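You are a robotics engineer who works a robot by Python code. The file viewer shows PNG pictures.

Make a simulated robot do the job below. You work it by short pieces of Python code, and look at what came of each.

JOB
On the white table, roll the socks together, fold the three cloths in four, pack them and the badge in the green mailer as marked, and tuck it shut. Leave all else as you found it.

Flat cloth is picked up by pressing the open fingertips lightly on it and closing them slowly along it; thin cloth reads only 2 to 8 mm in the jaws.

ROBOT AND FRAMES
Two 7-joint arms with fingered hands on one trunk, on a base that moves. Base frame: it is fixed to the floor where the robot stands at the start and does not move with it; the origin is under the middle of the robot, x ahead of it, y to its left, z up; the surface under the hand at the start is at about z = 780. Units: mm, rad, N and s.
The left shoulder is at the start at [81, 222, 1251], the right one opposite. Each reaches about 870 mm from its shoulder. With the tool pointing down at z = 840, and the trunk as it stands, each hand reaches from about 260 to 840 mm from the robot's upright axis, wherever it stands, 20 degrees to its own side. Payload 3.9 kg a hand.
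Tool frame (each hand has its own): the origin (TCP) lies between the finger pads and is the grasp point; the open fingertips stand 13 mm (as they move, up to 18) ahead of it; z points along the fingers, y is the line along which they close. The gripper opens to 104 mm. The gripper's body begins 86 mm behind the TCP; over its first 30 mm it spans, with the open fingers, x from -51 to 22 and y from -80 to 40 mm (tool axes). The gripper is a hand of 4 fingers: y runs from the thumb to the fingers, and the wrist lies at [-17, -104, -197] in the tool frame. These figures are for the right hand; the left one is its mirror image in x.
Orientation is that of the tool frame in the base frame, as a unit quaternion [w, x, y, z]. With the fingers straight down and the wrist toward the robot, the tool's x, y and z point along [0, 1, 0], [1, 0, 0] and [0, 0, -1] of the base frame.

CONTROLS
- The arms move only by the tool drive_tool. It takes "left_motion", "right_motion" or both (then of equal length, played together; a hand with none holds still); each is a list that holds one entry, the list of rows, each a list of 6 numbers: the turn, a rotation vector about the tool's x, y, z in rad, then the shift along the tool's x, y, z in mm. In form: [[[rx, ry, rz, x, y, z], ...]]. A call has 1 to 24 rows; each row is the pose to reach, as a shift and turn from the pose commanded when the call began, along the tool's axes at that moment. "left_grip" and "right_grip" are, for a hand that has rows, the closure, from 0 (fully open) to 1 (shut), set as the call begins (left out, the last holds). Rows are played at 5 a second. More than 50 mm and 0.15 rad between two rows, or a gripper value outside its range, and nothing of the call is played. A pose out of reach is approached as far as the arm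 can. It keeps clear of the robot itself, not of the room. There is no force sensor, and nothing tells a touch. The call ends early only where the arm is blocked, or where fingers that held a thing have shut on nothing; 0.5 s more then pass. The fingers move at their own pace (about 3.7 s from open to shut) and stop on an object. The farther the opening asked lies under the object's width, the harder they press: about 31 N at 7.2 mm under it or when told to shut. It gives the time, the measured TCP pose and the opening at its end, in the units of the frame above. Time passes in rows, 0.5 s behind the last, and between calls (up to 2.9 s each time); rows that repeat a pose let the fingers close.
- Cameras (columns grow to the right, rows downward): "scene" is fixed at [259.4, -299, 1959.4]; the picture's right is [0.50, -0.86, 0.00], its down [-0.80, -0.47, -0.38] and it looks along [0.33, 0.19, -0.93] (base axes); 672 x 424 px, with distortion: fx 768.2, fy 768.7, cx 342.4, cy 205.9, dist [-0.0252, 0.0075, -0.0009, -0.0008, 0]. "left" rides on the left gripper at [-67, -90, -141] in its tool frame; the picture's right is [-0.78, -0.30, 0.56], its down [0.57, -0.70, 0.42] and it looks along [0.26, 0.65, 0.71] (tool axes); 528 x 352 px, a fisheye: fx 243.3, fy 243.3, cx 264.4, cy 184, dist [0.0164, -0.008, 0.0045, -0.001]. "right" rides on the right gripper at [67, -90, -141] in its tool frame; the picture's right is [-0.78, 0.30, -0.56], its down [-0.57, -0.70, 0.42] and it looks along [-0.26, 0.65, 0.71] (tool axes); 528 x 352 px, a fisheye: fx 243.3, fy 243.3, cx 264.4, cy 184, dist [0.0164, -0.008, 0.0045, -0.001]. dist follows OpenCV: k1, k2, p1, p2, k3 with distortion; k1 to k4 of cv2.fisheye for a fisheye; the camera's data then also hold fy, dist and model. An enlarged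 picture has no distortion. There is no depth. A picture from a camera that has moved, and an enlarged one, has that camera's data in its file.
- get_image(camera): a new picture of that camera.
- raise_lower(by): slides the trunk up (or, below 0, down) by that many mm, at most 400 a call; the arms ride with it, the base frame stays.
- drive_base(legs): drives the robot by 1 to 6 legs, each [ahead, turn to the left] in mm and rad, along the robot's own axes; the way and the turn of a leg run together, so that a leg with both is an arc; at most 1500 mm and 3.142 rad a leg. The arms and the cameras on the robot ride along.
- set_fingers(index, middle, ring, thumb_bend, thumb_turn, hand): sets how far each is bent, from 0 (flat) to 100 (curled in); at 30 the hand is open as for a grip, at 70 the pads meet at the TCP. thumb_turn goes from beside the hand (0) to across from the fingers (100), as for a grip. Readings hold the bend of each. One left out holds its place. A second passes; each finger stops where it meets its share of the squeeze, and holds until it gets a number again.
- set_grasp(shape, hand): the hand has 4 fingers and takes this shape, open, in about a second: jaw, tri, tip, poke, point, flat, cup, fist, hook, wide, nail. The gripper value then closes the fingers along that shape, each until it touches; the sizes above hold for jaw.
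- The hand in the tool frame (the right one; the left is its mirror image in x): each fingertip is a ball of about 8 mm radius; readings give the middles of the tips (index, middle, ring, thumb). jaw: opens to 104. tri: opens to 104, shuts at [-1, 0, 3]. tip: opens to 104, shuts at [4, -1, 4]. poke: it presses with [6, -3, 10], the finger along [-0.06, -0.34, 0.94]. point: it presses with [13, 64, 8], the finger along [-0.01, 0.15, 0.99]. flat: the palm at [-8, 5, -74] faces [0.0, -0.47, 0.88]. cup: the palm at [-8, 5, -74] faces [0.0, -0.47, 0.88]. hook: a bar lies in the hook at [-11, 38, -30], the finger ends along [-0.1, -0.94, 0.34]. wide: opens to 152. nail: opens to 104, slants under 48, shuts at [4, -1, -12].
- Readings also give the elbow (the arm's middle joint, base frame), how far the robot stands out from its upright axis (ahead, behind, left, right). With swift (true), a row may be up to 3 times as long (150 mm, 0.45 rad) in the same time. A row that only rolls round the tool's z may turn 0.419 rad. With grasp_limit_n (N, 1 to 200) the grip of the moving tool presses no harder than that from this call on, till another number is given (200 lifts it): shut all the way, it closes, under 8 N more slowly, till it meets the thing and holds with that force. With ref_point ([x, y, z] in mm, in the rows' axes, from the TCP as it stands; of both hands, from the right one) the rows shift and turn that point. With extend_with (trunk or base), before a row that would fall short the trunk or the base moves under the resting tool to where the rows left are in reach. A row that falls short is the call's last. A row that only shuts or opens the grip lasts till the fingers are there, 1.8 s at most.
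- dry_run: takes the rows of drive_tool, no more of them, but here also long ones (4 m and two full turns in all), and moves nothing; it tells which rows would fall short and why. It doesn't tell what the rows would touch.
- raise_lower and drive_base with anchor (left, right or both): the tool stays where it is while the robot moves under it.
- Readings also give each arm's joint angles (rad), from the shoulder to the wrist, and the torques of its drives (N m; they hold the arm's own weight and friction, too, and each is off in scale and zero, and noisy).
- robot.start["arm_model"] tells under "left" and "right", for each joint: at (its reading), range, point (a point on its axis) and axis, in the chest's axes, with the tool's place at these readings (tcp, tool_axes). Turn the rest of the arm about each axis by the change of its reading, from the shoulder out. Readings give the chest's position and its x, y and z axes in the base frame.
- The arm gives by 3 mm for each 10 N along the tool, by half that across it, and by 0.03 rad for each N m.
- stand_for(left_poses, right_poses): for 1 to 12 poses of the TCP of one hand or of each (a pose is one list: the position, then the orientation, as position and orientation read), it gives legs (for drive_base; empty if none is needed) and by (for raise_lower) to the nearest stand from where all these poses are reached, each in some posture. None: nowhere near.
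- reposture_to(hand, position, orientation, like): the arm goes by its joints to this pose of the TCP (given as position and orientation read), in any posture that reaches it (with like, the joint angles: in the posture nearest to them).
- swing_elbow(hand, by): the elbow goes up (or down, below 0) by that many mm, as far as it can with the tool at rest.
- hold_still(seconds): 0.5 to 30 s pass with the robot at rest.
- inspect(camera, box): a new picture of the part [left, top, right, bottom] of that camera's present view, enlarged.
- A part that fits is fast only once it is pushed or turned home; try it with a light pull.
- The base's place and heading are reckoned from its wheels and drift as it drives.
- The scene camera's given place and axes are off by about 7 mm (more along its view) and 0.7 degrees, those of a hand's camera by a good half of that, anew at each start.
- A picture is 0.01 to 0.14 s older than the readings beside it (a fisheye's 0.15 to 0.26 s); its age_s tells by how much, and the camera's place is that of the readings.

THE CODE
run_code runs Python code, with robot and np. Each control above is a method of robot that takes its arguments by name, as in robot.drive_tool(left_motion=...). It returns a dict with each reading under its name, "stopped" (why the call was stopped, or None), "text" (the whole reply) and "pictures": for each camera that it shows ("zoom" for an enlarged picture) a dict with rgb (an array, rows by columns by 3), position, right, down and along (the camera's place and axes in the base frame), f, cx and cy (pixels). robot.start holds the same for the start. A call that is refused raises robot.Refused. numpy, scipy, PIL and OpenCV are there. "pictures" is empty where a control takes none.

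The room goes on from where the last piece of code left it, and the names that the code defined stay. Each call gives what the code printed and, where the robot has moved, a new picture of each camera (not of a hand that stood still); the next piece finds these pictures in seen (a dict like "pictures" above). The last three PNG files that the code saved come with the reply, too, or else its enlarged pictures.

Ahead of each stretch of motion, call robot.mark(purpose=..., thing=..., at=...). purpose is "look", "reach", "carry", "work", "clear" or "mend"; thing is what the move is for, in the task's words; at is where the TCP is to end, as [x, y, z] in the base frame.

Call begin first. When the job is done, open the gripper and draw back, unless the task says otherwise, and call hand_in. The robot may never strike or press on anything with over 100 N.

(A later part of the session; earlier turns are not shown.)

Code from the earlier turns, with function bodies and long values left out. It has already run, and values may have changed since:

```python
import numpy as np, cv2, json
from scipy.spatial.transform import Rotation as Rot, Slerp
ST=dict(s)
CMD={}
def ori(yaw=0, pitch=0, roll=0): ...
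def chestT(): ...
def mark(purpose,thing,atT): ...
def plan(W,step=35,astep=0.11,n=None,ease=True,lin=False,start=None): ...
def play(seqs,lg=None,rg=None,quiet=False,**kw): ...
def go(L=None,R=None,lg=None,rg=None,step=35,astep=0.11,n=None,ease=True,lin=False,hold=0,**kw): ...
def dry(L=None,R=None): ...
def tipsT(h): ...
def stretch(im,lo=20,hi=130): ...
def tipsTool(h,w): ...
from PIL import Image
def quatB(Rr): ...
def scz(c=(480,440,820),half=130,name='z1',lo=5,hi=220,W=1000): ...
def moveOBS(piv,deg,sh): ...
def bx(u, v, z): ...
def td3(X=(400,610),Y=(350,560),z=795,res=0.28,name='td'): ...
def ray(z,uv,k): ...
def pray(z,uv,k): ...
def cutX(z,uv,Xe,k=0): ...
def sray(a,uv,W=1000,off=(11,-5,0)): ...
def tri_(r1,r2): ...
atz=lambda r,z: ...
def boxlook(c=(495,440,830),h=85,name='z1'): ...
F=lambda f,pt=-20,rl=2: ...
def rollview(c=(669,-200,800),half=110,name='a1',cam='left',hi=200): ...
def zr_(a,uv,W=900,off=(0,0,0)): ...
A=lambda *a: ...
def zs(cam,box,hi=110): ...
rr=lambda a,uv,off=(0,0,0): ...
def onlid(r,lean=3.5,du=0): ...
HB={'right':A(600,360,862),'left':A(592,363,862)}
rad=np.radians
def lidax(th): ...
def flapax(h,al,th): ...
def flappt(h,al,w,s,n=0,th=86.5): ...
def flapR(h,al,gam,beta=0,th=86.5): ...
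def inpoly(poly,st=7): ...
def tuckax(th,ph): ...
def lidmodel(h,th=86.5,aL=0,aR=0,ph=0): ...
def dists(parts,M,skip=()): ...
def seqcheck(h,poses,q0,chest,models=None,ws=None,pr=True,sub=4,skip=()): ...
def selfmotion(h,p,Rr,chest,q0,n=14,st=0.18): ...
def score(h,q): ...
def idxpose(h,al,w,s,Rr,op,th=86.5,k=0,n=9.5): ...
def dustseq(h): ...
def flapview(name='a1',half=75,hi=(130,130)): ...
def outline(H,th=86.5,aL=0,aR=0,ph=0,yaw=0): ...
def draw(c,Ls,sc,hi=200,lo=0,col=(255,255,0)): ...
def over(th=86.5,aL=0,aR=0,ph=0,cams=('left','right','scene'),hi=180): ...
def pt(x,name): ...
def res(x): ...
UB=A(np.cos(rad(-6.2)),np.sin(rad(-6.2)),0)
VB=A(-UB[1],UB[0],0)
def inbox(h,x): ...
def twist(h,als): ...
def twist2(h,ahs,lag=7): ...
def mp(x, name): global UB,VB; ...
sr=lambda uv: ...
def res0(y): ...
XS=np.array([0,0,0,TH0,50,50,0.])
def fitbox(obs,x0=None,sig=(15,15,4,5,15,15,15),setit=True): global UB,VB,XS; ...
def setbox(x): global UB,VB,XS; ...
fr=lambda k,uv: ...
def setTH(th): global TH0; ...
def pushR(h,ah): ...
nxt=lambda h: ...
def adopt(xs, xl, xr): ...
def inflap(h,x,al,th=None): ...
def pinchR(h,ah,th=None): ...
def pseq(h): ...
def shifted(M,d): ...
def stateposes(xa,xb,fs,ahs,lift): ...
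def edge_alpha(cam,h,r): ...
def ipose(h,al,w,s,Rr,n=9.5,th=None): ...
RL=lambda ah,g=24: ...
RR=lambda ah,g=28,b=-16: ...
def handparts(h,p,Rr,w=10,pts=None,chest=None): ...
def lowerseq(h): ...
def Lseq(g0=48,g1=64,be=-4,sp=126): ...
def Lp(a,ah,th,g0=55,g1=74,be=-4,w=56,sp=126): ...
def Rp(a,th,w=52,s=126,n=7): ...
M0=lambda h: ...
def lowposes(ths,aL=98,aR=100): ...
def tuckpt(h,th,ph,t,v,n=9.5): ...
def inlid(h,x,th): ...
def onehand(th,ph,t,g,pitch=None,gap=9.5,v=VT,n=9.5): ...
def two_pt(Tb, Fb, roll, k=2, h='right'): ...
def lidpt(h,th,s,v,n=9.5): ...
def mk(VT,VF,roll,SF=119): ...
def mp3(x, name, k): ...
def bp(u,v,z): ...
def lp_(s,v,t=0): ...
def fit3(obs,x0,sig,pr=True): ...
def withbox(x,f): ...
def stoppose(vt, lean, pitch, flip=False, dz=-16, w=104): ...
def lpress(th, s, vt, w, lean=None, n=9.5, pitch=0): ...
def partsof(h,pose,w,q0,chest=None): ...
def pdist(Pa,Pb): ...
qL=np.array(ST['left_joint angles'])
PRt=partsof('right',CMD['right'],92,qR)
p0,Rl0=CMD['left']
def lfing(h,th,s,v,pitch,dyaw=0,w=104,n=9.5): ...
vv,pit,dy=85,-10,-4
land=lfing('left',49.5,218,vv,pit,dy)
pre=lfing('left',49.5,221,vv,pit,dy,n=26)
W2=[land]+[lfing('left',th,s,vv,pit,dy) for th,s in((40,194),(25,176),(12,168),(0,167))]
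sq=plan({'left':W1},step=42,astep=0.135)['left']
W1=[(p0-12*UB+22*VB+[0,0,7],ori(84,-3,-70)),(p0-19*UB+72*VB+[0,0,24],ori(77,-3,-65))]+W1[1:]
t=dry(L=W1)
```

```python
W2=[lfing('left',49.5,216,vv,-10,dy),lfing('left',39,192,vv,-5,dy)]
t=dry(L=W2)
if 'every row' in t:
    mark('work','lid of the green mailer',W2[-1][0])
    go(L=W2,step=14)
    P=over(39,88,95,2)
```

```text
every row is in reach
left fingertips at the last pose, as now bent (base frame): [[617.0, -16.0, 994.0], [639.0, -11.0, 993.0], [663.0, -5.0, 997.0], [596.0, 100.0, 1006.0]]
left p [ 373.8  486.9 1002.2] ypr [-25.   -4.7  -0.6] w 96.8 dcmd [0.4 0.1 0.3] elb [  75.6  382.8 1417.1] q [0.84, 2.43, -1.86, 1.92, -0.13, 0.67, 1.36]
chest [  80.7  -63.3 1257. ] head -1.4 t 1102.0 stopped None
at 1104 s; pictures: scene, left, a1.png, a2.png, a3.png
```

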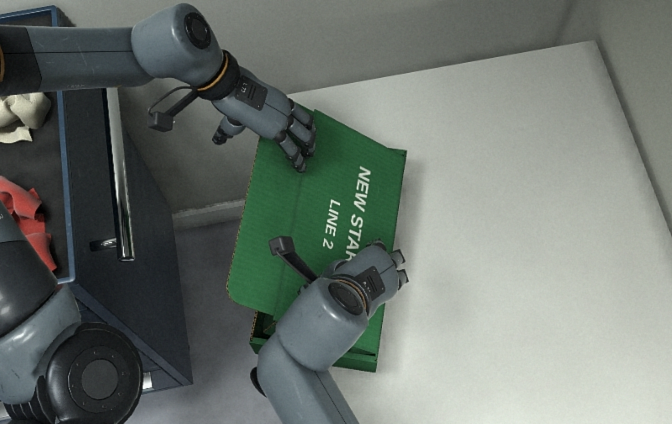

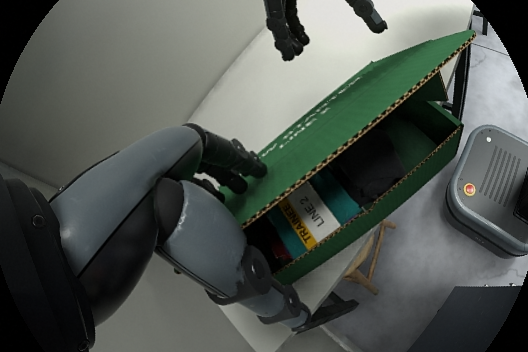

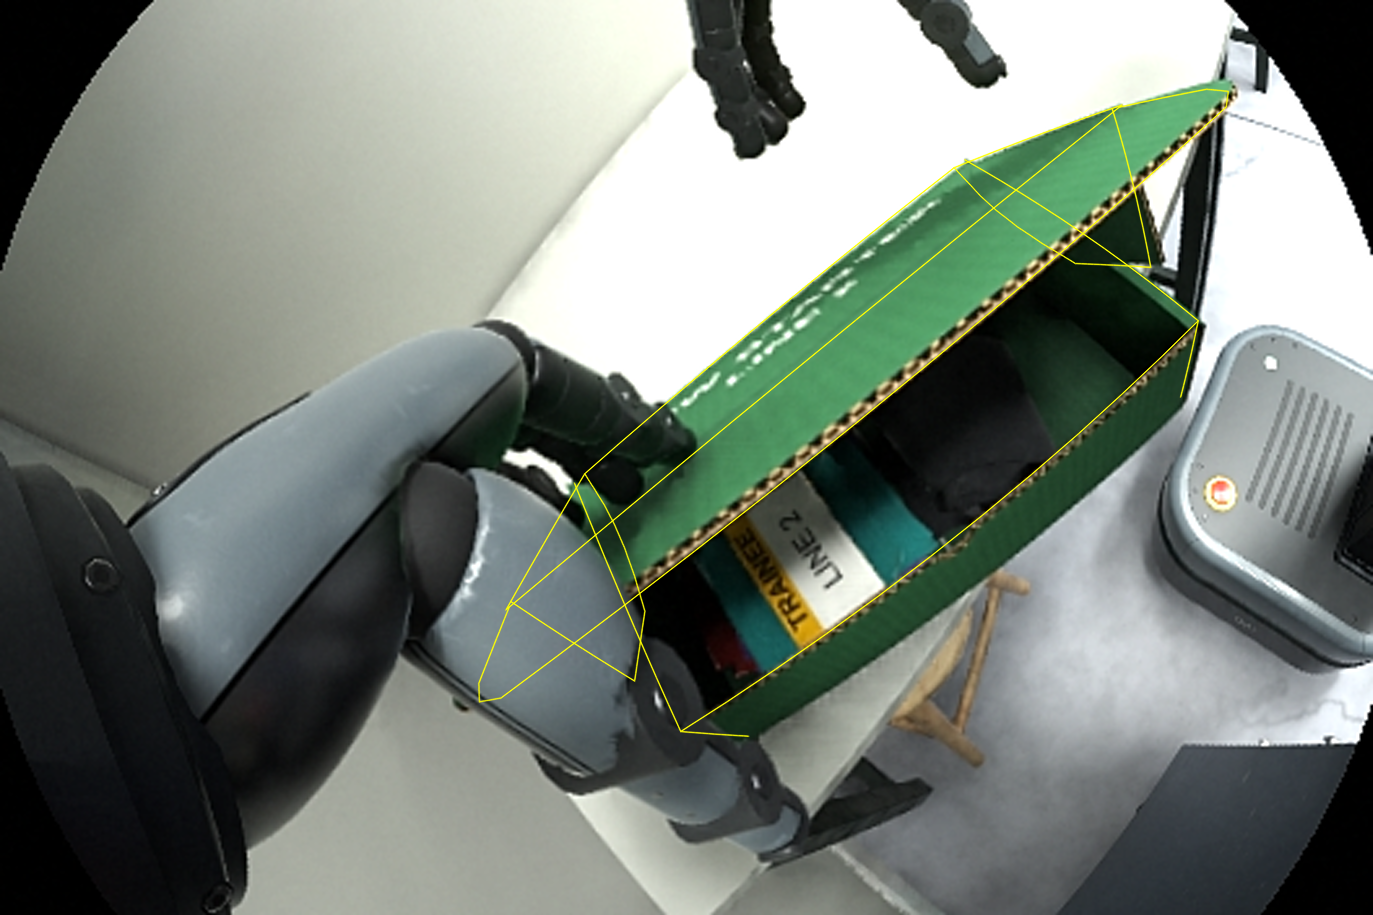

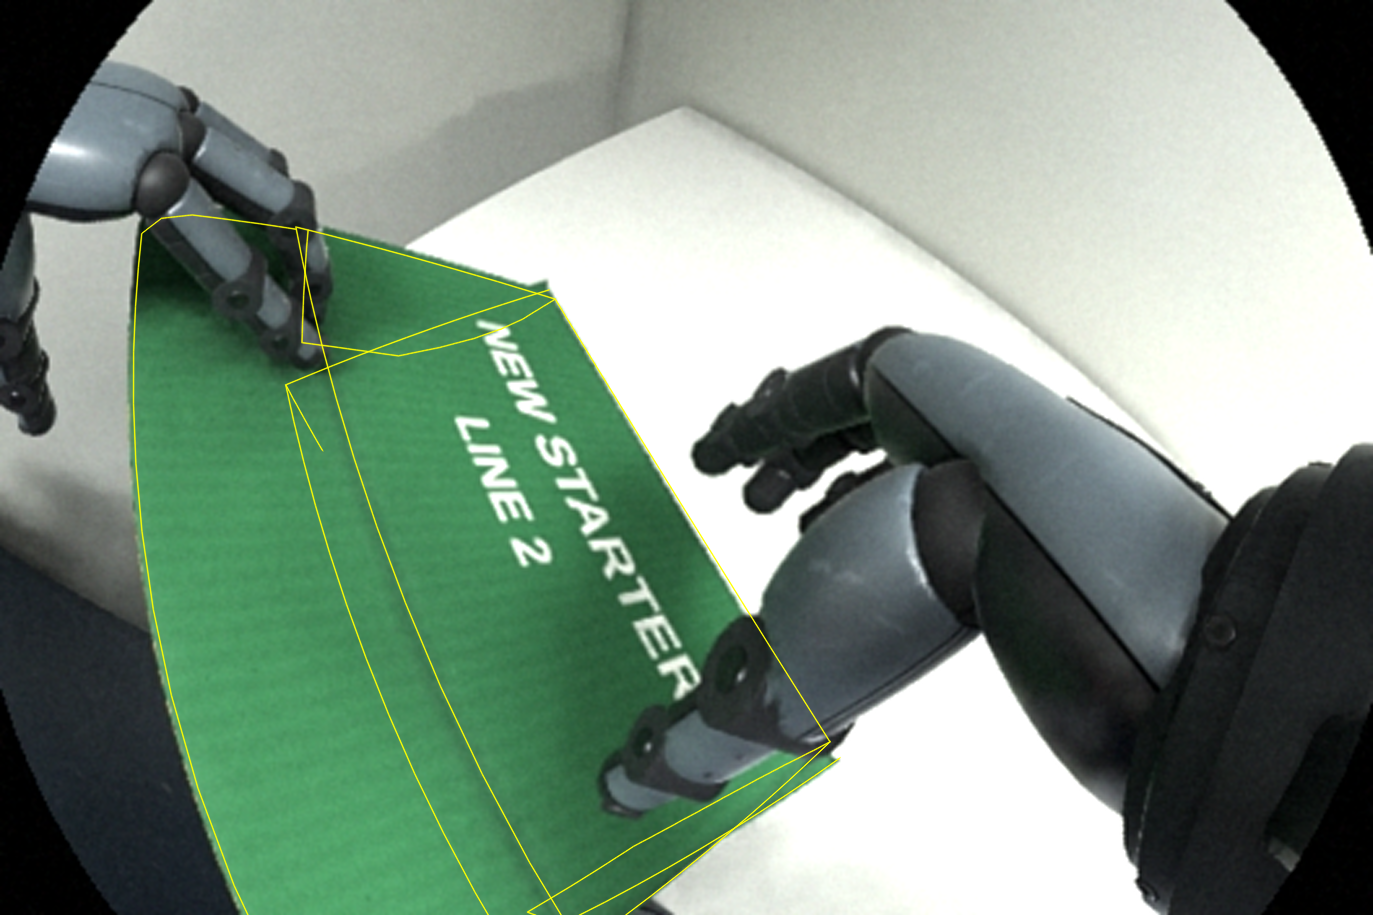

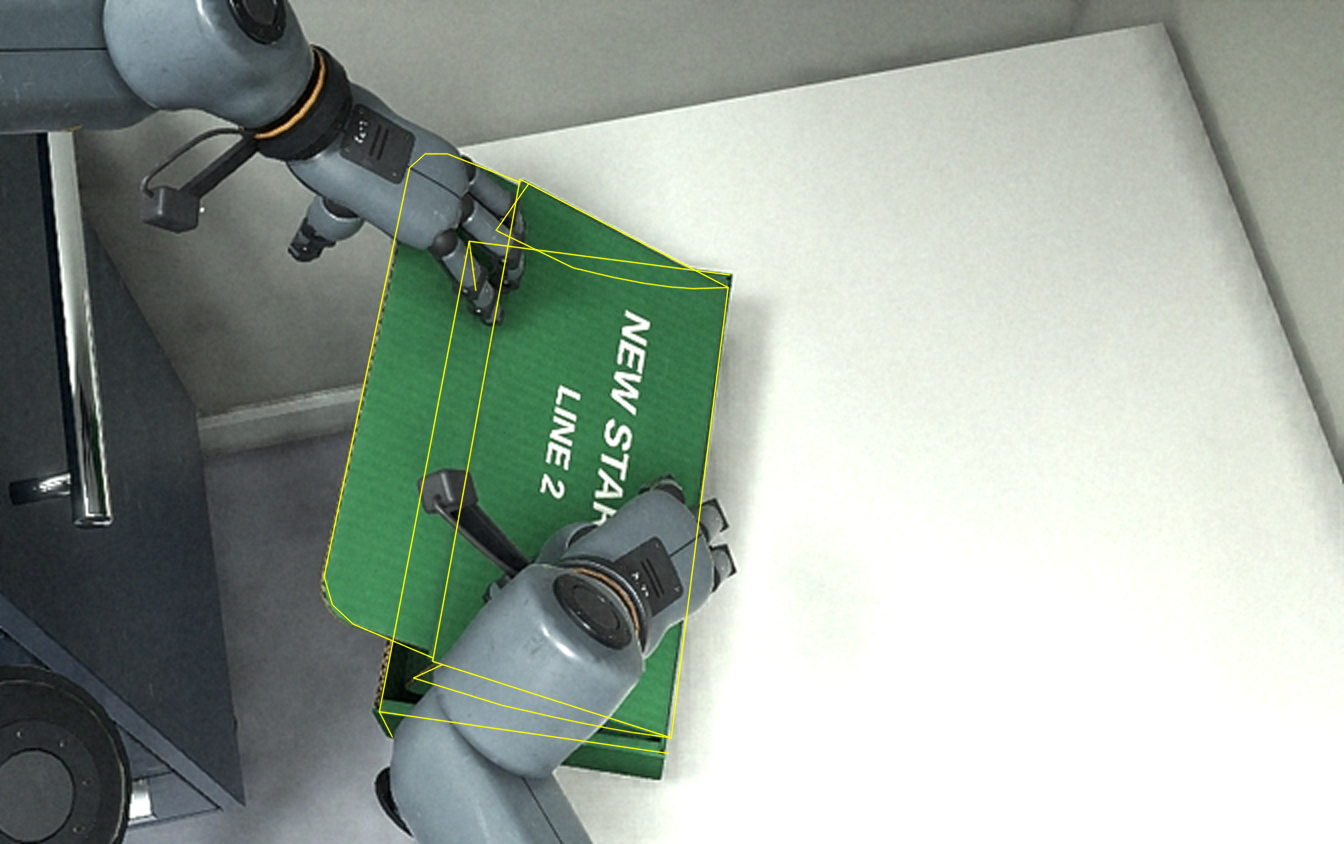

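```python
print(ST['left_bend'],ST['right_bend'])
pL,RL=CMD['left']
print(((tipsT('left')-pL)@RL).round(1)); print(tipsTool('left',103))
es,no=lidax(39)
print([(round((t-HB['left'])@es),round((t-HB['left'])@VB),round((t-HB['left'])@no,1)) for t in tipsT('left')])
z1=robot.inspect(camera='right',box=[0,20,200,190])['pictures']['zoom']
Image.fromarray(cv2.resize(stretch(z1['rgb'],0,200),None,fx=2,fy=2,interpolation=cv2.INTER_CUBIC)).save('a1.png')
```

```text
[30.0, 30.0, 30.0, 35.0, 98.0] [35.0, 35.0, 35.0, 34.0, 98.0]
[[-11.3  58.6   1.9]
 [ 11.5  60.4   3.4]
 [ 35.7  60.4   0. ]
 [ -0.  -59.8   0.7]]
[[ -8.9  59.1   3.3]
 [ 11.5  59.5   4.2]
 [ 32.   58.5   0.3]
 [  0.  -59.9   3.2]]
[(196, 62, np.float64(10.0)), (192, 85, np.float64(10.6)), (193, 109, np.float64(14.4)), (294, 82, np.float64(-54.6))]
at 1106 s; pictures: a1.png
```

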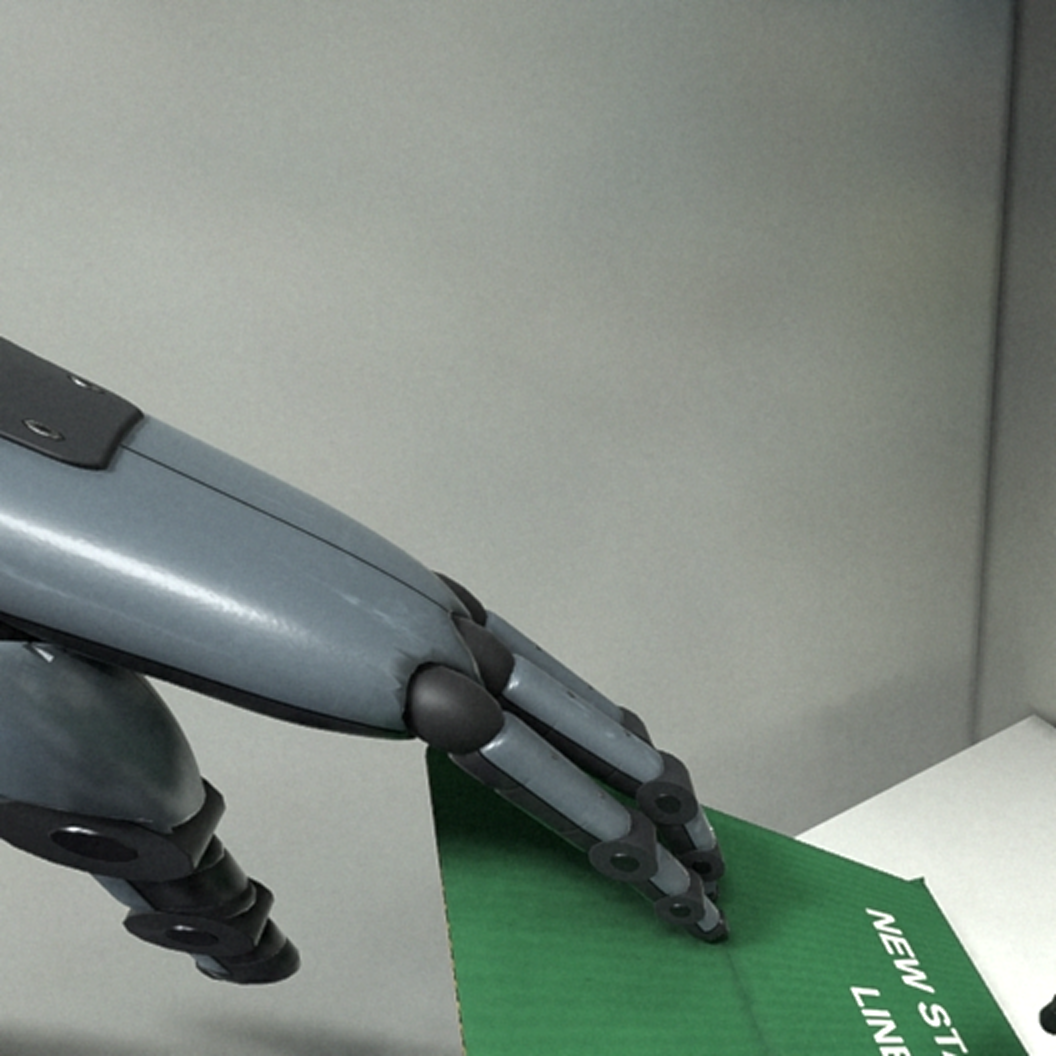

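```python
setbox([-58,-10.7,-15.3,39,88,90,2]); setTH(39); XCUR=XS.copy()
XTG=np.array([2,0,3.5,0,88,88,0.])
def rfing(th,s,v,R,w=91.4,n=9.5):
    tp=tipsTool('right',w); es,no=lidax(th); k=int(np.argmin([(R@t)@no for t in tp[:3]]))
    return lidpt('right',th,s,v,n)-R@tp[k],R
qL=np.array(ST['left_joint angles']); qR=np.array(ST['right_joint angles'])
for y0,y1,pit_,ro in((8,20,15,20),(0,15,15,12),(15,25,10,20)):
    a=rfing(0,125,-100,ori(y0,pit_,ro)); b=withbox(XTG,lambda:rfing(0,125,-100,ori(y1,pit_,ro)))
    print('---',y0,y1,pit_,ro); r=seqcheck('right',[CMD['right'],a,b],qR,chestT(),[lidmodel('right',39,88,88,2),lidmodel('right',0,88,88,2),withbox(XTG,lambda:lidmodel('right',0,88,88,2))],[91]*3)
    dry(R=[a,b])
```

```text
--- 8 20 15 20
0 [ 447.  286. 1001.] [ 19. -10.  22.] err 0 mg 0.37 2 [1.65, -0.03, -1.56, 1.56, 0.97, -1.0, 1.96] {'lid': (36, 'thumbtip'), 'tuck': (37, 'thumbtip')}
1 [333. 319. 869.] [ 8. 15. 20.] err 39 mg 0.03 2 [0.64, -0.37, -1.84, 1.24, -0.3, -1.39, 2.05] {'lid': (2, 'ring'), 'tuck': (-5, 'thumb2'), 'box': (35, 'thumb2')}
2 [413. 270. 869.] [20. 15. 20.] err 0 mg 0.26 2 [0.71, -0.14, -1.65, 1.4, -0.28, -1.1, 1.83] {'lid': (2, 'ring'), 'tuck': (-4, 'thumb2'), 'box': (38, 'thumb2')}
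right hand would fall short: row 1, 2 (row 1: the arm would meet the robot's body; short by 110.0 mm and 0.297 rad; another posture of the arm reaches the last pose; with extend_with the robot looks for a place from which the rows are in reach)
right fingertips at the last pose, as now bent (base frame): [[527.0, -144.0, 883.0], [519.0, -164.0, 875.0], [509.0, -184.0, 870.0], [431.0, -104.0, 852.0]]
--- 0 15 15 12
0 [ 447.  286. 1001.] [ 19. -10.  22.] err 0 mg 0.37 2 [1.65, -0.03, -1.56, 1.56, 0.97, -1.0, 1.96] {'lid': (36, 'thumbtip'), 'tuck': (37, 'thumbtip')}
1 [337. 328. 865.] [ 0. 15. 12.] err 132 mg 0.03 2 [0.47, -0.37, -1.84, 1.18, -0.39, -1.59, 1.88] {'lid': (2, 'ring'), 'tuck': (-6, 'thumb2'), 'box': (38, 'thumb2')}
2 [414. 277. 865.] [15. 15. 12.] err 0 mg 0.11 2 [0.88, -0.29, -1.75, 1.28, -0.09, -1.31, 1.92] {'lid': (2, 'ring'), 'tuck': (-5, 'thumb2'), 'box': (39, 'thumb2')}
right hand would fall short: row 1, 2 (row 1: the arm would meet the robot's body; short by 135.0 mm and 0.419 rad; the last pose is in reach with the trunk moved by -100.0 mm; with extend_with the robot looks for a place from which the rows are in reach)
right fingertips at the last pose, as now bent (base frame): [[533.0, -146.0, 877.0], [521.0, -165.0, 872.0], [509.0, -184.0, 870.0], [440.0, -98.0, 847.0]]
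--- 15 25 10 20
0 [ 447.  286. 1001.] [ 19. -10.  22.] err 0 mg 0.37 2 [1.65, -0.03, -1.56, 1.56, 0.97, -1.0, 1.96] {'lid': (36, 'thumbtip'), 'tuck': (37, 'thumbtip')}
1 [330. 311. 873.] [15. 10. 20.] err 1 mg 0.03 2 [0.67, -0.37, -1.76, 1.28, -0.2, -1.29, 1.93] {'lid': (2, 'ring'), 'tuck': (-3, 'thumbtip'), 'box': (33, 'thumb2')}
2 [412. 265. 873.] [25. 10. 20.] err 0 mg 0.31 2 [0.79, -0.09, -1.63, 1.48, -0.09, -1.06, 1.74] {'lid': (2, 'ring'), 'tuck': (-4, 'thumbtip'), 'box': (38, 'thumb2')}
right hand would fall short: row 1 (row 1: the arm would meet the robot's body; short by 66.0 mm and 0.14 rad; another posture of the arm reaches the last pose; with extend_with the robot looks for a place from which the rows are in reach)
right fingertips at the last pose, as now bent (base frame): [[525.0, -143.0, 883.0], [517.0, -163.0, 875.0], [509.0, -184.0, 870.0], [423.0, -111.0, 861.0]]
at 1108 s; pictures: scene
```

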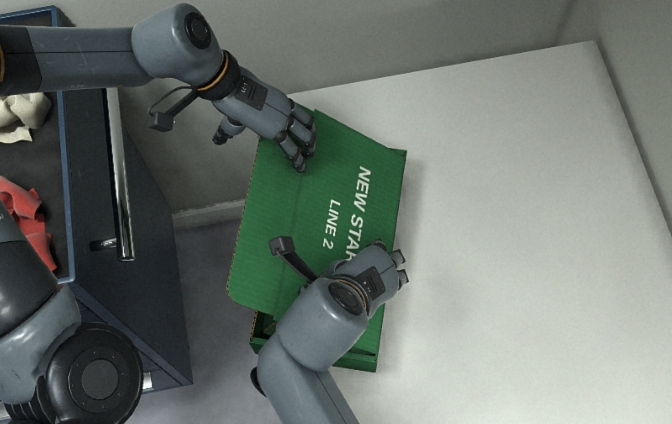

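```python
for y0,y1,pit_,ro in((50,66,12,4),(50,66,12,12),(58,74,12,0)):
    a=rfing(0,105,-112,ori(y0,pit_,ro)); b=withbox(XTG,lambda:rfing(0,105,-112,ori(y1,pit_,ro)))
    print('---',y0,y1,pit_,ro); r=seqcheck('right',[CMD['right'],(a[0]+[0,0,30],a[1]),a,b],qR,chestT(),[lidmodel('right',39,88,88,2)]+[lidmodel('right',0,88,88,2)]*2+[withbox(XTG,lambda:lidmodel('right',0,88,88,2))],[91]*4)
    print([(round(-(a[0]+a[1]@t-HB['right'])@UB),round((a[0]+a[1]@t-HB['right'])@VB),round((a[0]+a[1]@t-HB['right'])[2])) for t in tipsTool('right',91)])
    dry(R=[a,b])
for pit_ in (0,5):
    W=[lfing('left',th,s,vv,p_,dy) for th,s,p_ in((25,176,-2),(12,167,pit_),(0,165,pit_))]; W.append(withbox(XTG,lambda:lfing('left',0,165,vv,pit_,dy)))
    r=seqcheck('left',W,qL,chestT(),[lidmodel('left',th,88,88,2) for th in(25,12,0)]+[withbox(XTG,lambda:lidmodel('left',0,88,88,2))],[104]*4); dry(L=W)
```

```text
--- 50 66 12 4
0 [ 447.  286. 1001.] [ 19. -10.  22.] err 0 mg 0.37 2 [1.65, -0.03, -1.56, 1.56, 0.97, -1.0, 1.96] {'lid': (36, 'thumbtip'), 'tuck': (37, 'thumbtip')}
1 [361. 244. 895.] [50. 12.  4.] err 0 mg 0.31 2 [1.61, -0.1, -1.97, 1.74, 0.25, -0.95, 2.05] {'lid': (32, 'middle'), 'box': (37, 'thumbtip')}
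2 [361. 244. 865.] [50. 12.  4.] err 0 mg 0.27 2 [1.55, -0.14, -2.03, 1.66, 0.19, -0.93, 2.08] {'lid': (2, 'middle'), 'dustR': (34, 'ring2'), 'box': (33, 'thumb2')}
3 [461. 203. 865.] [66. 12.  4.] err 0 mg 0.51 3 [1.54, 0.13, -2.06, 1.54, -0.08, -0.38, 2.0] {'lid': (2, 'middle'), 'dustR': (33, 'ring2'), 'box': (31, 'thumb2')}
[(125, -107, 12), (105, -112, 9), (86, -120, 12), (149, -209, -11)]
every row is in reach
right fingertips at the last pose, as now bent (base frame): [[504.0, -184.0, 873.0], [512.0, -206.0, 871.0], [518.0, -228.0, 873.0], [407.0, -227.0, 850.0]]
--- 50 66 12 12
0 [ 447.  286. 1001.] [ 19. -10.  22.] err 0 mg 0.37 2 [1.65, -0.03, -1.56, 1.56, 0.97, -1.0, 1.96] {'lid': (36, 'thumbtip'), 'tuck': (37, 'thumbtip')}
1 [346. 257. 897.] [50. 12. 12.] err 0 mg 0.34 2 [1.52, -0.07, -1.95, 1.72, 0.15, -0.85, 2.09] {'lid': (32, 'ring'), 'dustR': (39, 'thumbtip'), 'box': (32, 'thumbtip')}
2 [346. 257. 867.] [50. 12. 12.] err 0 mg 0.3 2 [1.45, -0.1, -2.0, 1.64, 0.09, -0.82, 2.12] {'lid': (2, 'middle'), 'dustR': (33, 'thumbtip'), 'tuck': (36, 'index'), 'box': (27, 'thumb2')}
3 [443. 212. 867.] [66. 12. 12.] err 0 mg 0.56 2 [1.45, 0.15, -2.0, 1.51, -0.12, -0.26, 2.02] {'lid': (2, 'ring'), 'dustR': (30, 'thumbtip'), 'tuck': (35, 'thumbtip'), 'box': (24, 'thumbtip')}
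[(144, -100, 15), (125, -105, 10), (105, -112, 9), (169, -202, -9)]
every row is in reach
right fingertips at the last pose, as now bent (base frame): [[499.0, -164.0, 877.0], [506.0, -185.0, 872.0], [514.0, -207.0, 870.0], [402.0, -207.0, 852.0]]
--- 58 74 12 0
0 [ 447.  286. 1001.] [ 19. -10.  22.] err 0 mg 0.37 2 [1.65, -0.03, -1.56, 1.56, 0.97, -1.0, 1.96] {'lid': (36, 'thumbtip'), 'tuck': (37, 'thumbtip')}
1 [366. 239. 894.] [58. 12. -0.] err 0 mg 0.34 2 [1.62, -0.06, -1.98, 1.74, 0.22, -0.87, 1.94] {'lid': (32, 'middle')}
2 [366. 239. 864.] [58. 12. -0.] err 0 mg 0.3 2 [1.56, -0.1, -2.04, 1.67, 0.16, -0.85, 1.97] {'lid': (2, 'middle'), 'dustR': (36, 'ring'), 'box': (37, 'thumb2')}
3 [467. 199. 864.] [74. 12.  0.] err 0 mg 0.52 3 [1.52, 0.15, -2.04, 1.51, -0.11, -0.29, 1.87] {'lid': (2, 'middle'), 'dustR': (35, 'ring'), 'box': (36, 'thumb2')}
[(125, -109, 10), (105, -112, 9), (85, -118, 13), (136, -214, -12)]
every row is in reach
right fingertips at the last pose, as now bent (base frame): [[502.0, -185.0, 871.0], [512.0, -206.0, 871.0], [521.0, -227.0, 874.0], [411.0, -241.0, 849.0]]
0 [362. 492. 953.] [-26.  -2.  -0.] err 0 mg 0.21 2 [0.98, 2.35, -2.1, 1.89, 0.01, 0.61, 1.12] {'lid': (2, 'index'), 'tuck': (4, 'index')}
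1 [356. 494. 912.] [-26.  -0.   0.] err 0 mg 0.25 3 [1.11, 2.27, -2.32, 1.85, 0.18, 0.57, 0.9] {'lid': (2, 'index'), 'tuck': (11, 'index')}
2 [353. 496. 878.] [-26.  -0.   0.] err 0 mg 0.08 3 [1.22, 2.18, -2.48, 1.81, 0.34, 0.55, 0.74] {'lid': (2, 'middle'), 'tuck': (13, 'index'), 'box': (14, 'index')}
3 [372. 440. 878.] [-7. -0.  0.] err 0 mg 0.03 3 [1.44, 2.39, -2.54, 2.21, 1.02, -0.0, 0.23] {'lid': (2, 'middle'), 'tuck': (13, 'index'), 'box': (14, 'index')}
every row is in reach
left fingertips at the last pose, as now bent (base frame): [[599.0, -43.0, 876.0], [619.0, -32.0, 874.0], [639.0, -18.0, 878.0], [542.0, 61.0, 877.0]]
0 [362. 492. 953.] [-26.  -2.  -0.] err 0 mg 0.21 2 [0.98, 2.35, -2.1, 1.89, 0.01, 0.61, 1.12] {'lid': (2, 'index'), 'tuck': (4, 'index')}
1 [356. 494. 907.] [-26.   5.   0.] err 0 mg 0.12 3 [1.22, 2.27, -2.45, 1.83, 0.3, 0.62, 0.76] {'lid': (2, 'index'), 'tuck': (11, 'index')}
2 [352. 496. 872.] [-26.   5.   0.] err 0 mg 0.03 3 [1.21, 2.15, -2.54, 1.81, 0.55, 0.63, 0.54] {'lid': (2, 'middle'), 'tuck': (13, 'index'), 'box': (14, 'index')}
3 [372. 440. 872.] [-7.  5.  0.] err 0 mg 0.03 3 [1.44, 2.38, -2.54, 2.21, 1.42, 0.08, -0.17] {'lid': (2, 'middle'), 'tuck': (13, 'index'), 'box': (14, 'index')}
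every row is in reach
left fingertips at the last pose, as now bent (base frame): [[599.0, -43.0, 876.0], [619.0, -31.0, 874.0], [639.0, -17.0, 878.0], [542.0, 61.0, 867.0]]
at 1109 s; pictures: scene, left
```

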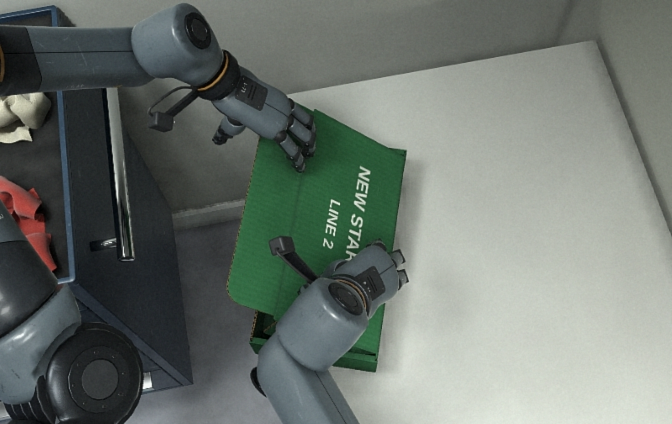

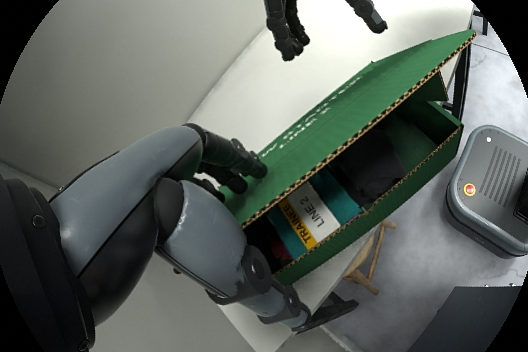

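```python
ths=[27,14,2]
WL=[lfing('left',th,s,vv,p_,dy) for th,s,p_ in zip(ths,(177,167,165),(-3,0,1))]
ra=rfing(0,105,-110,ori(48,12,7))
pr0,Rr0=CMD['right']; sl=Slerp([0,1],Rot.from_matrix([Rr0,ra[1]]))
WR=[(pr0+(ra[0]+[0,0,20]-pr0)*np.array([f,f,g]),sl(f).as_matrix()) for f,g in((0.36,0.25),(0.72,0.6),(1,1))]
sq=plan({'left':WL,'right':WR},step=16,astep=0.08); N=len(sq['left']); print(N)
thr=[np.degrees(np.arctan2(*(lambda d:(d[2]-9,-d@UB))(p+R@tipsTool('left',104)[1]-HB['left']))) for p,R in sq['left']]
r=seqcheck('right',sq['right'],qR,chestT(),[lidmodel('right',th,88,88,2) for th in thr],[91]*N,sub=1)
t=dry(L=WL,R=WR)
if 'every row' in t and min(dists(x[3],lidmodel('right',th,88,88,2))[k][0] for x,th in zip(r,thr) for k in('lid','tuck'))>6:
    mark('work','lid of the green mailer',WL[-1][0])
    play(sq); P=over(2,88,88,2)
```

```text
11
0 [441. 284. 997.] [20. -8. 21.] err 0 mg 0.37 2 [1.65, -0.03, -1.58, 1.58, 0.93, -1.0, 1.97] {'lid': (33, 'thumbtip'), 'tuck': (34, 'thumbtip')}
1 [432. 279. 988.] [23. -6. 20.] err 0 mg 0.38 2 [1.65, -0.02, -1.62, 1.63, 0.86, -0.98, 1.98] {'lid': (32, 'thumbtip'), 'dustR': (38, 'thumbtip'), 'tuck': (35, 'thumbtip')}
2 [422. 275. 979.] [27. -3. 19.] err 0 mg 0.39 2 [1.65, -0.02, -1.66, 1.66, 0.78, -0.97, 2.0] {'lid': (31, 'thumbtip'), 'dustR': (33, 'thumbtip'), 'tuck': (35, 'thumbtip')}
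3 [413. 271. 969.] [30. -0. 17.] err 0 mg 0.39 2 [1.64, -0.02, -1.7, 1.69, 0.7, -0.96, 2.01] {'lid': (29, 'thumbtip'), 'dustR': (29, 'thumbtip'), 'tuck': (35, 'thumbtip')}
4 [403. 266. 958.] [33.  2. 16.] err 0 mg 0.38 2 [1.64, -0.02, -1.75, 1.71, 0.62, -0.95, 2.02] {'lid': (26, 'thumbtip'), 'dustR': (26, 'thumbtip'), 'tuck': (35, 'thumbtip')}
5 [394. 262. 945.] [36.  4. 14.] err 0 mg 0.37 2 [1.63, -0.03, -1.79, 1.73, 0.53, -0.95, 2.04] {'lid': (25, 'thumbtip'), 'dustR': (25, 'thumbtip'), 'tuck': (37, 'thumbtip')}
6 [386. 258. 933.] [39.  7. 12.] err 0 mg 0.36 2 [1.61, -0.04, -1.83, 1.74, 0.45, -0.94, 2.05] {'lid': (25, 'thumbtip'), 'dustR': (25, 'thumbtip'), 'tuck': (39, 'thumbtip')}
7 [378. 255. 920.] [41.  8. 11.] err 0 mg 0.35 2 [1.6, -0.05, -1.87, 1.74, 0.38, -0.94, 2.06] {'lid': (28, 'thumbtip'), 'dustR': (28, 'thumbtip')}
8 [371. 252. 907.] [44. 10.  9.] err 0 mg 0.33 2 [1.58, -0.07, -1.92, 1.73, 0.31, -0.94, 2.07] {'lid': (28, 'middle'), 'dustR': (31, 'thumbtip'), 'box': (35, 'thumbtip')}
9 [364. 249. 893.] [47. 11.  8.] err 0 mg 0.32 2 [1.57, -0.08, -1.96, 1.72, 0.24, -0.93, 2.08] {'lid': (22, 'middle'), 'dustR': (35, 'thumbtip'), 'box': (31, 'thumbtip')}
10 [361. 247. 886.] [48. 12.  7.] err 0 mg 0.31 2 [1.56, -0.1, -1.98, 1.71, 0.2, -0.93, 2.09] {'lid': (18, 'middle'), 'dustR': (37, 'thumbtip'), 'box': (30, 'thumbtip')}
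every row is in reach
left fingertips at the last pose, as now bent (base frame): [[609.0, 4.0, 882.0], [632.0, 8.0, 880.0], [655.0, 15.0, 884.0], [588.0, 121.0, 880.0]]
right fingertips at the last pose, as now bent (base frame): [[478.0, -95.0, 894.0], [478.0, -118.0, 892.0], [478.0, -141.0, 892.0], [372.0, -106.0, 871.0]]
left p [353.2 494.8 883.2] ypr [-25.7   1.1  -0.3] w 101.2 dcmd [ 0.3 -0.8  0.8] elb [ 116.5  421.5 1364. ] q [1.01, 2.17, -2.31, 1.84, 0.45, 0.58, 0.67]
right p [361.6 248.1 885.4] ypr [47.8 12.2  7.5] w 92.0 dcmd [ 0.6  1.  -0.4] elb [ 416.8 -197.6 1150.8] q [1.27, -0.04, -1.87, 1.7, 0.13, -1.0, 1.8]
chest [  81.1  -63.5 1255.9] head -1.4 t 1111.3 stopped None
at 1111 s; pictures: scene, right, left, a1.png, a2.png, a3.png
```

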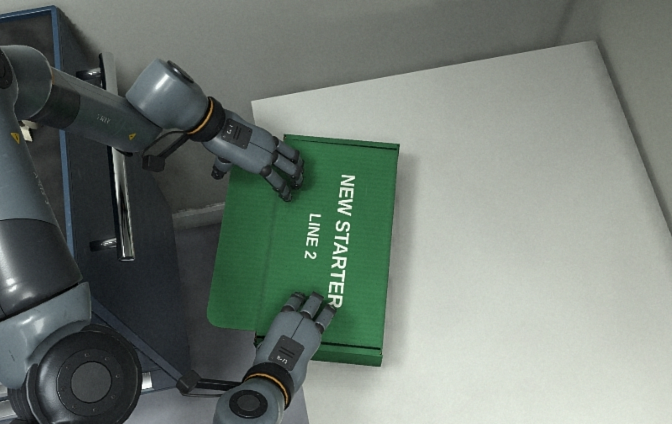

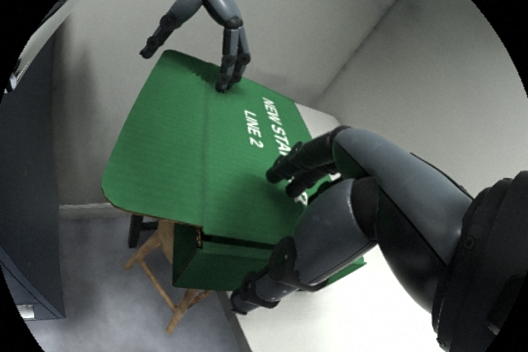

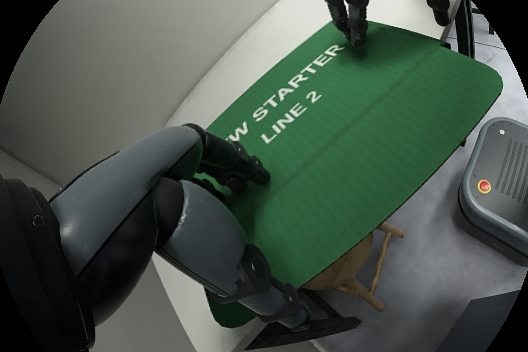

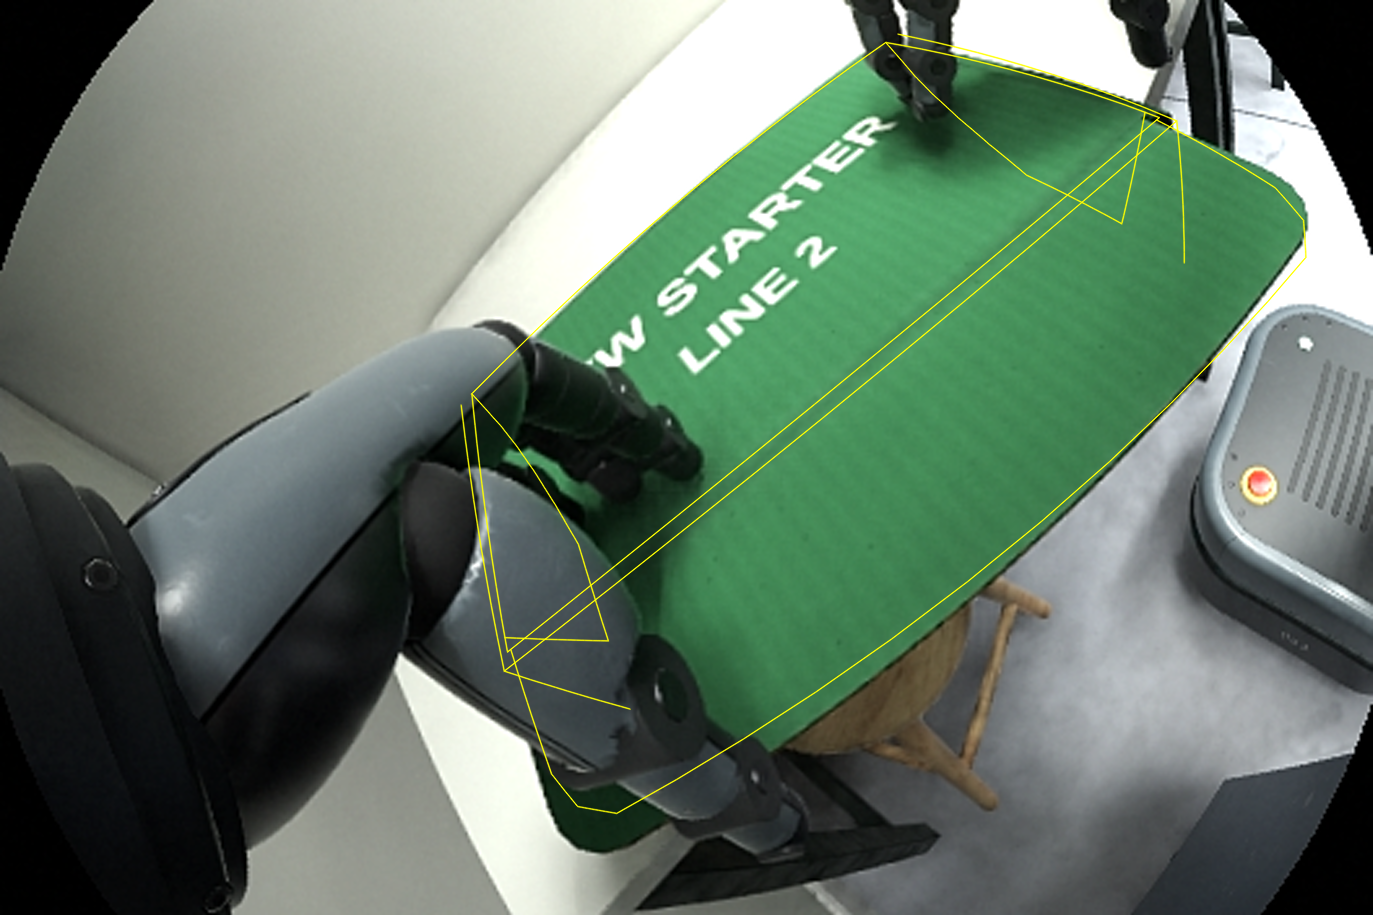

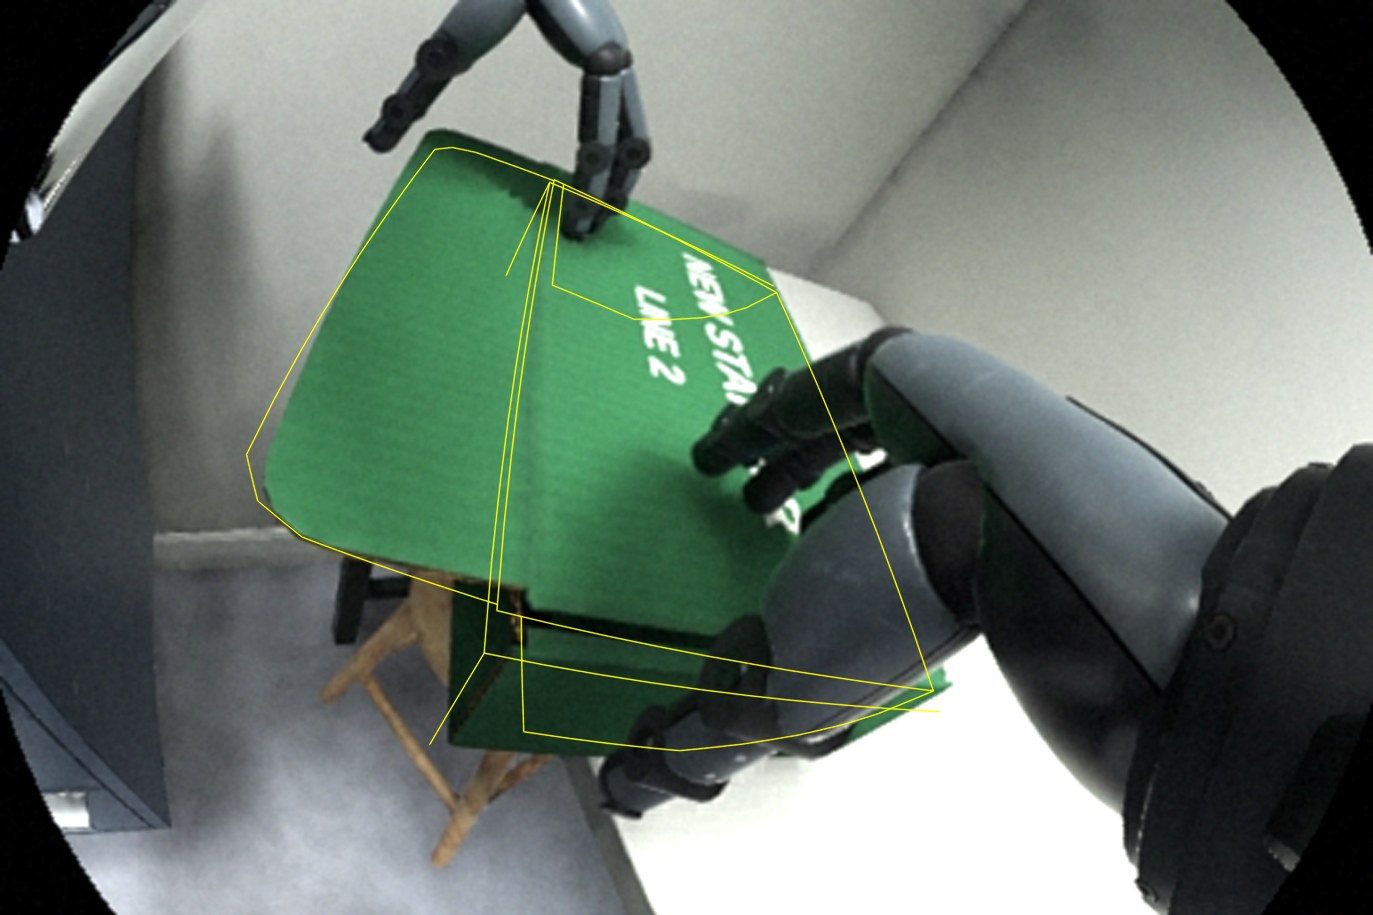

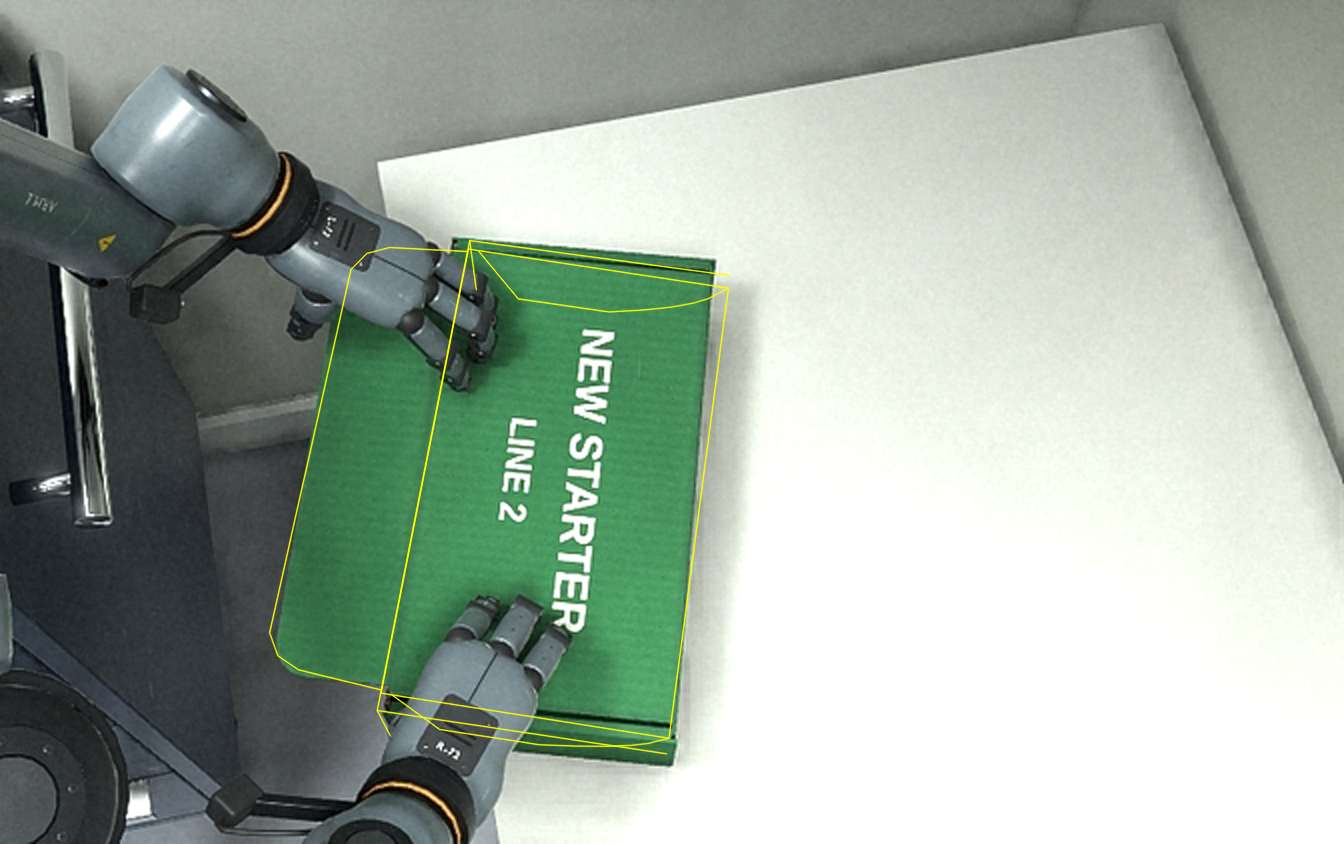

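```python
os_=[('scene',n,sr(uv)) for n,uv in [('Lwallb',(716,260)),('Lwallf',(453,238)),('Rwallb',(676,738)),('Rfootb',(674,766))]]
ol_=[('left',n,fr('left',uv)) for n,uv in [('Rwallf',(1168,117))]]
or_=[('right',n,fr('right',uv)) for n,uv in [('Rcrease',(529,604)),('Lwallb',(765,260)),('Rwallb',(950,685)),('Rfootf',(449,745))]]
ex=[('left','tip',fr('left',(900,650))),('left','tip',fr('left',(1250,320))),('left','crease',fr('left',(1020,235))),('left','hinge',fr('left',(700,185))),
    ('right','tip',fr('right',(290,390))),('right','tip',fr('right',(390,190))),('right','crease',fr('right',(538,330))),('right','hinge',fr('right',(800,330))),
    ('scene','tip',sr((280,600))),('scene','tip',sr((322,370)))]
x0=[-60,0,-12,2,88,88,2,0,0,0]
for sg in ((35,35,10,8,15,15,15,5,8,5),(35,35,10,8,15,15,15,1e-3,1e-3,1e-3)):
    X3=fit3(os_+ol_+or_+ex,x0,sg)
setbox(X3[:7]); setTH(X3[3])
for h in('left','right'): print(h,[(round(-(t-HB[h])@UB),round((t-HB[h])@VB),round((t-HB[h])[2],1)) for t in tipsT(h)], ST[h+'_bend'])
```

```text
dx dy yaw th aL aR ph dz pitch roll [-54.6  -1.2 -12.6   3.7  88.   88.    7.5  -0.    1.6   0.5] cost 25.7 [('s:Lwallb', 1.6), ('s:Lwallf', 1.1), ('s:Rwallb', 0.8), ('s:Rfootb', 0.9), ('l:Rwallf', 0.8), ('r:Rcrease', 2.1), ('r:Lwallb', 2.4), ('r:Rwallb', 1.7), ('r:Rfootf', 0.4), ('l:tip', 0.0), ('l:tip', 1.0), ('l:crease', 2.8), ('l:hinge', 3.9), ('r:tip', 0.2), ('r:tip', 0.6), ('r:crease', 2.4), ('r:hinge', 1.1), ('s:tip', 0.6), ('s:tip', 0.2)]
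dx dy yaw th aL aR ph dz pitch roll [-55.7  -0.3 -12.5   2.7  88.   88.    5.8   0.    0.    0. ] cost 38.7 [('s:Lwallb', 0.8), ('s:Lwallf', 1.5), ('s:Rwallb', 0.3), ('s:Rfootb', 1.0), ('l:Rwallf', 1.6), ('r:Rcrease', 1.8), ('r:Lwallb', 5.2), ('r:Rwallb', 2.8), ('r:Rfootf', 0.6), ('l:tip', 0.3), ('l:tip', 1.7), ('l:crease', 2.4), ('l:hinge', 1.7), ('r:tip', 0.1), ('r:tip', 1.1), ('r:crease', 2.3), ('r:hinge', 3.7), ('s:tip', 0.9), ('s:tip', 0.2)]
left [(164, 58, np.float64(17.7)), (158, 81, np.float64(16.3)), (156, 105, np.float64(19.7)), (279, 84, np.float64(17.3))] [32.0, 30.0, 30.0, 30.0, 98.0]
right [(131, -106, np.float64(32.3)), (109, -115, np.float64(29.7)), (87, -124, np.float64(29.8)), (161, -208, np.float64(8.6))] [35.0, 35.0, 35.0, 34.0, 98.0]
at 1111 s; pictures: none, as the robot has not moved
```

```python
pL,RL=CMD['left']; pR,RR_=CMD['right']
mark('mend','green mailer',pR-[0,0,23])
go(L=[(pL-[0,0,7],RL)],R=[(pR-[0,0,23],RR_)],n=4)
for h in('left','right'): print(h,[(round(-(t-HB[h])@UB),round((t-HB[h])@VB),round((t-HB[h])[2],1)) for t in tipsT(h)], ST[h+'_bend'],((tipsT(h)-CMD[h][0])@CMD[h][1]).round(1).tolist(),ST[h+'_joint torques'])
P=over(0,88,88,3)
```

```text
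left p [352.5 494.4 879.1] ypr [-25.4   1.6   0.4] w 103.8 dcmd [-0.4 -1.1  3.7] elb [ 126.1  423.6 1365.1] q [0.91, 2.14, -2.24, 1.86, 0.57, 0.58, 0.58]
right p [361.1 247.8 869.3] ypr [47.7 13.8  7. ] w 91.2 dcmd [0.1 0.7 6.5] elb [ 397.8 -208.6 1111. ] q [1.11, -0.04, -1.85, 1.64, 0.01, -1.0, 1.71]
chest [  79.2  -65.2 1256.1] head -1.4 t 1112.6 stopped None
left [(162, 57, np.float64(13.4)), (159, 80, np.float64(12.7)), (156, 105, np.float64(16.5)), (280, 84, np.float64(12.8))] [30.0, 30.0, 30.0, 30.0, 98.0] [[-13.8, 59.7, -1.0], [9.7, 60.6, -0.2], [34.3, 60.3, -4.0], [-1.4, -59.9, -2.4]] [0.07, 7.68, 3.61, -1.22, -0.28, -0.01, 0.05]
right [(131, -107, np.float64(17.5)), (109, -115, np.float64(15.9)), (88, -125, np.float64(15.5)), (161, -208, np.float64(-9.0))] [35.0, 34.0, 35.0, 34.0, 98.0] [[13.5, 55.4, -3.7], [-10.4, 56.4, -4.8], [-33.4, 55.1, -7.4], [0.3, -53.2, -1.3]] [6.67, -0.67, 3.09, 2.22, 0.75, 0.08, 0.05]
at 1113 s; pictures: scene, right, left, a1.png, a2.png, a3.png
```

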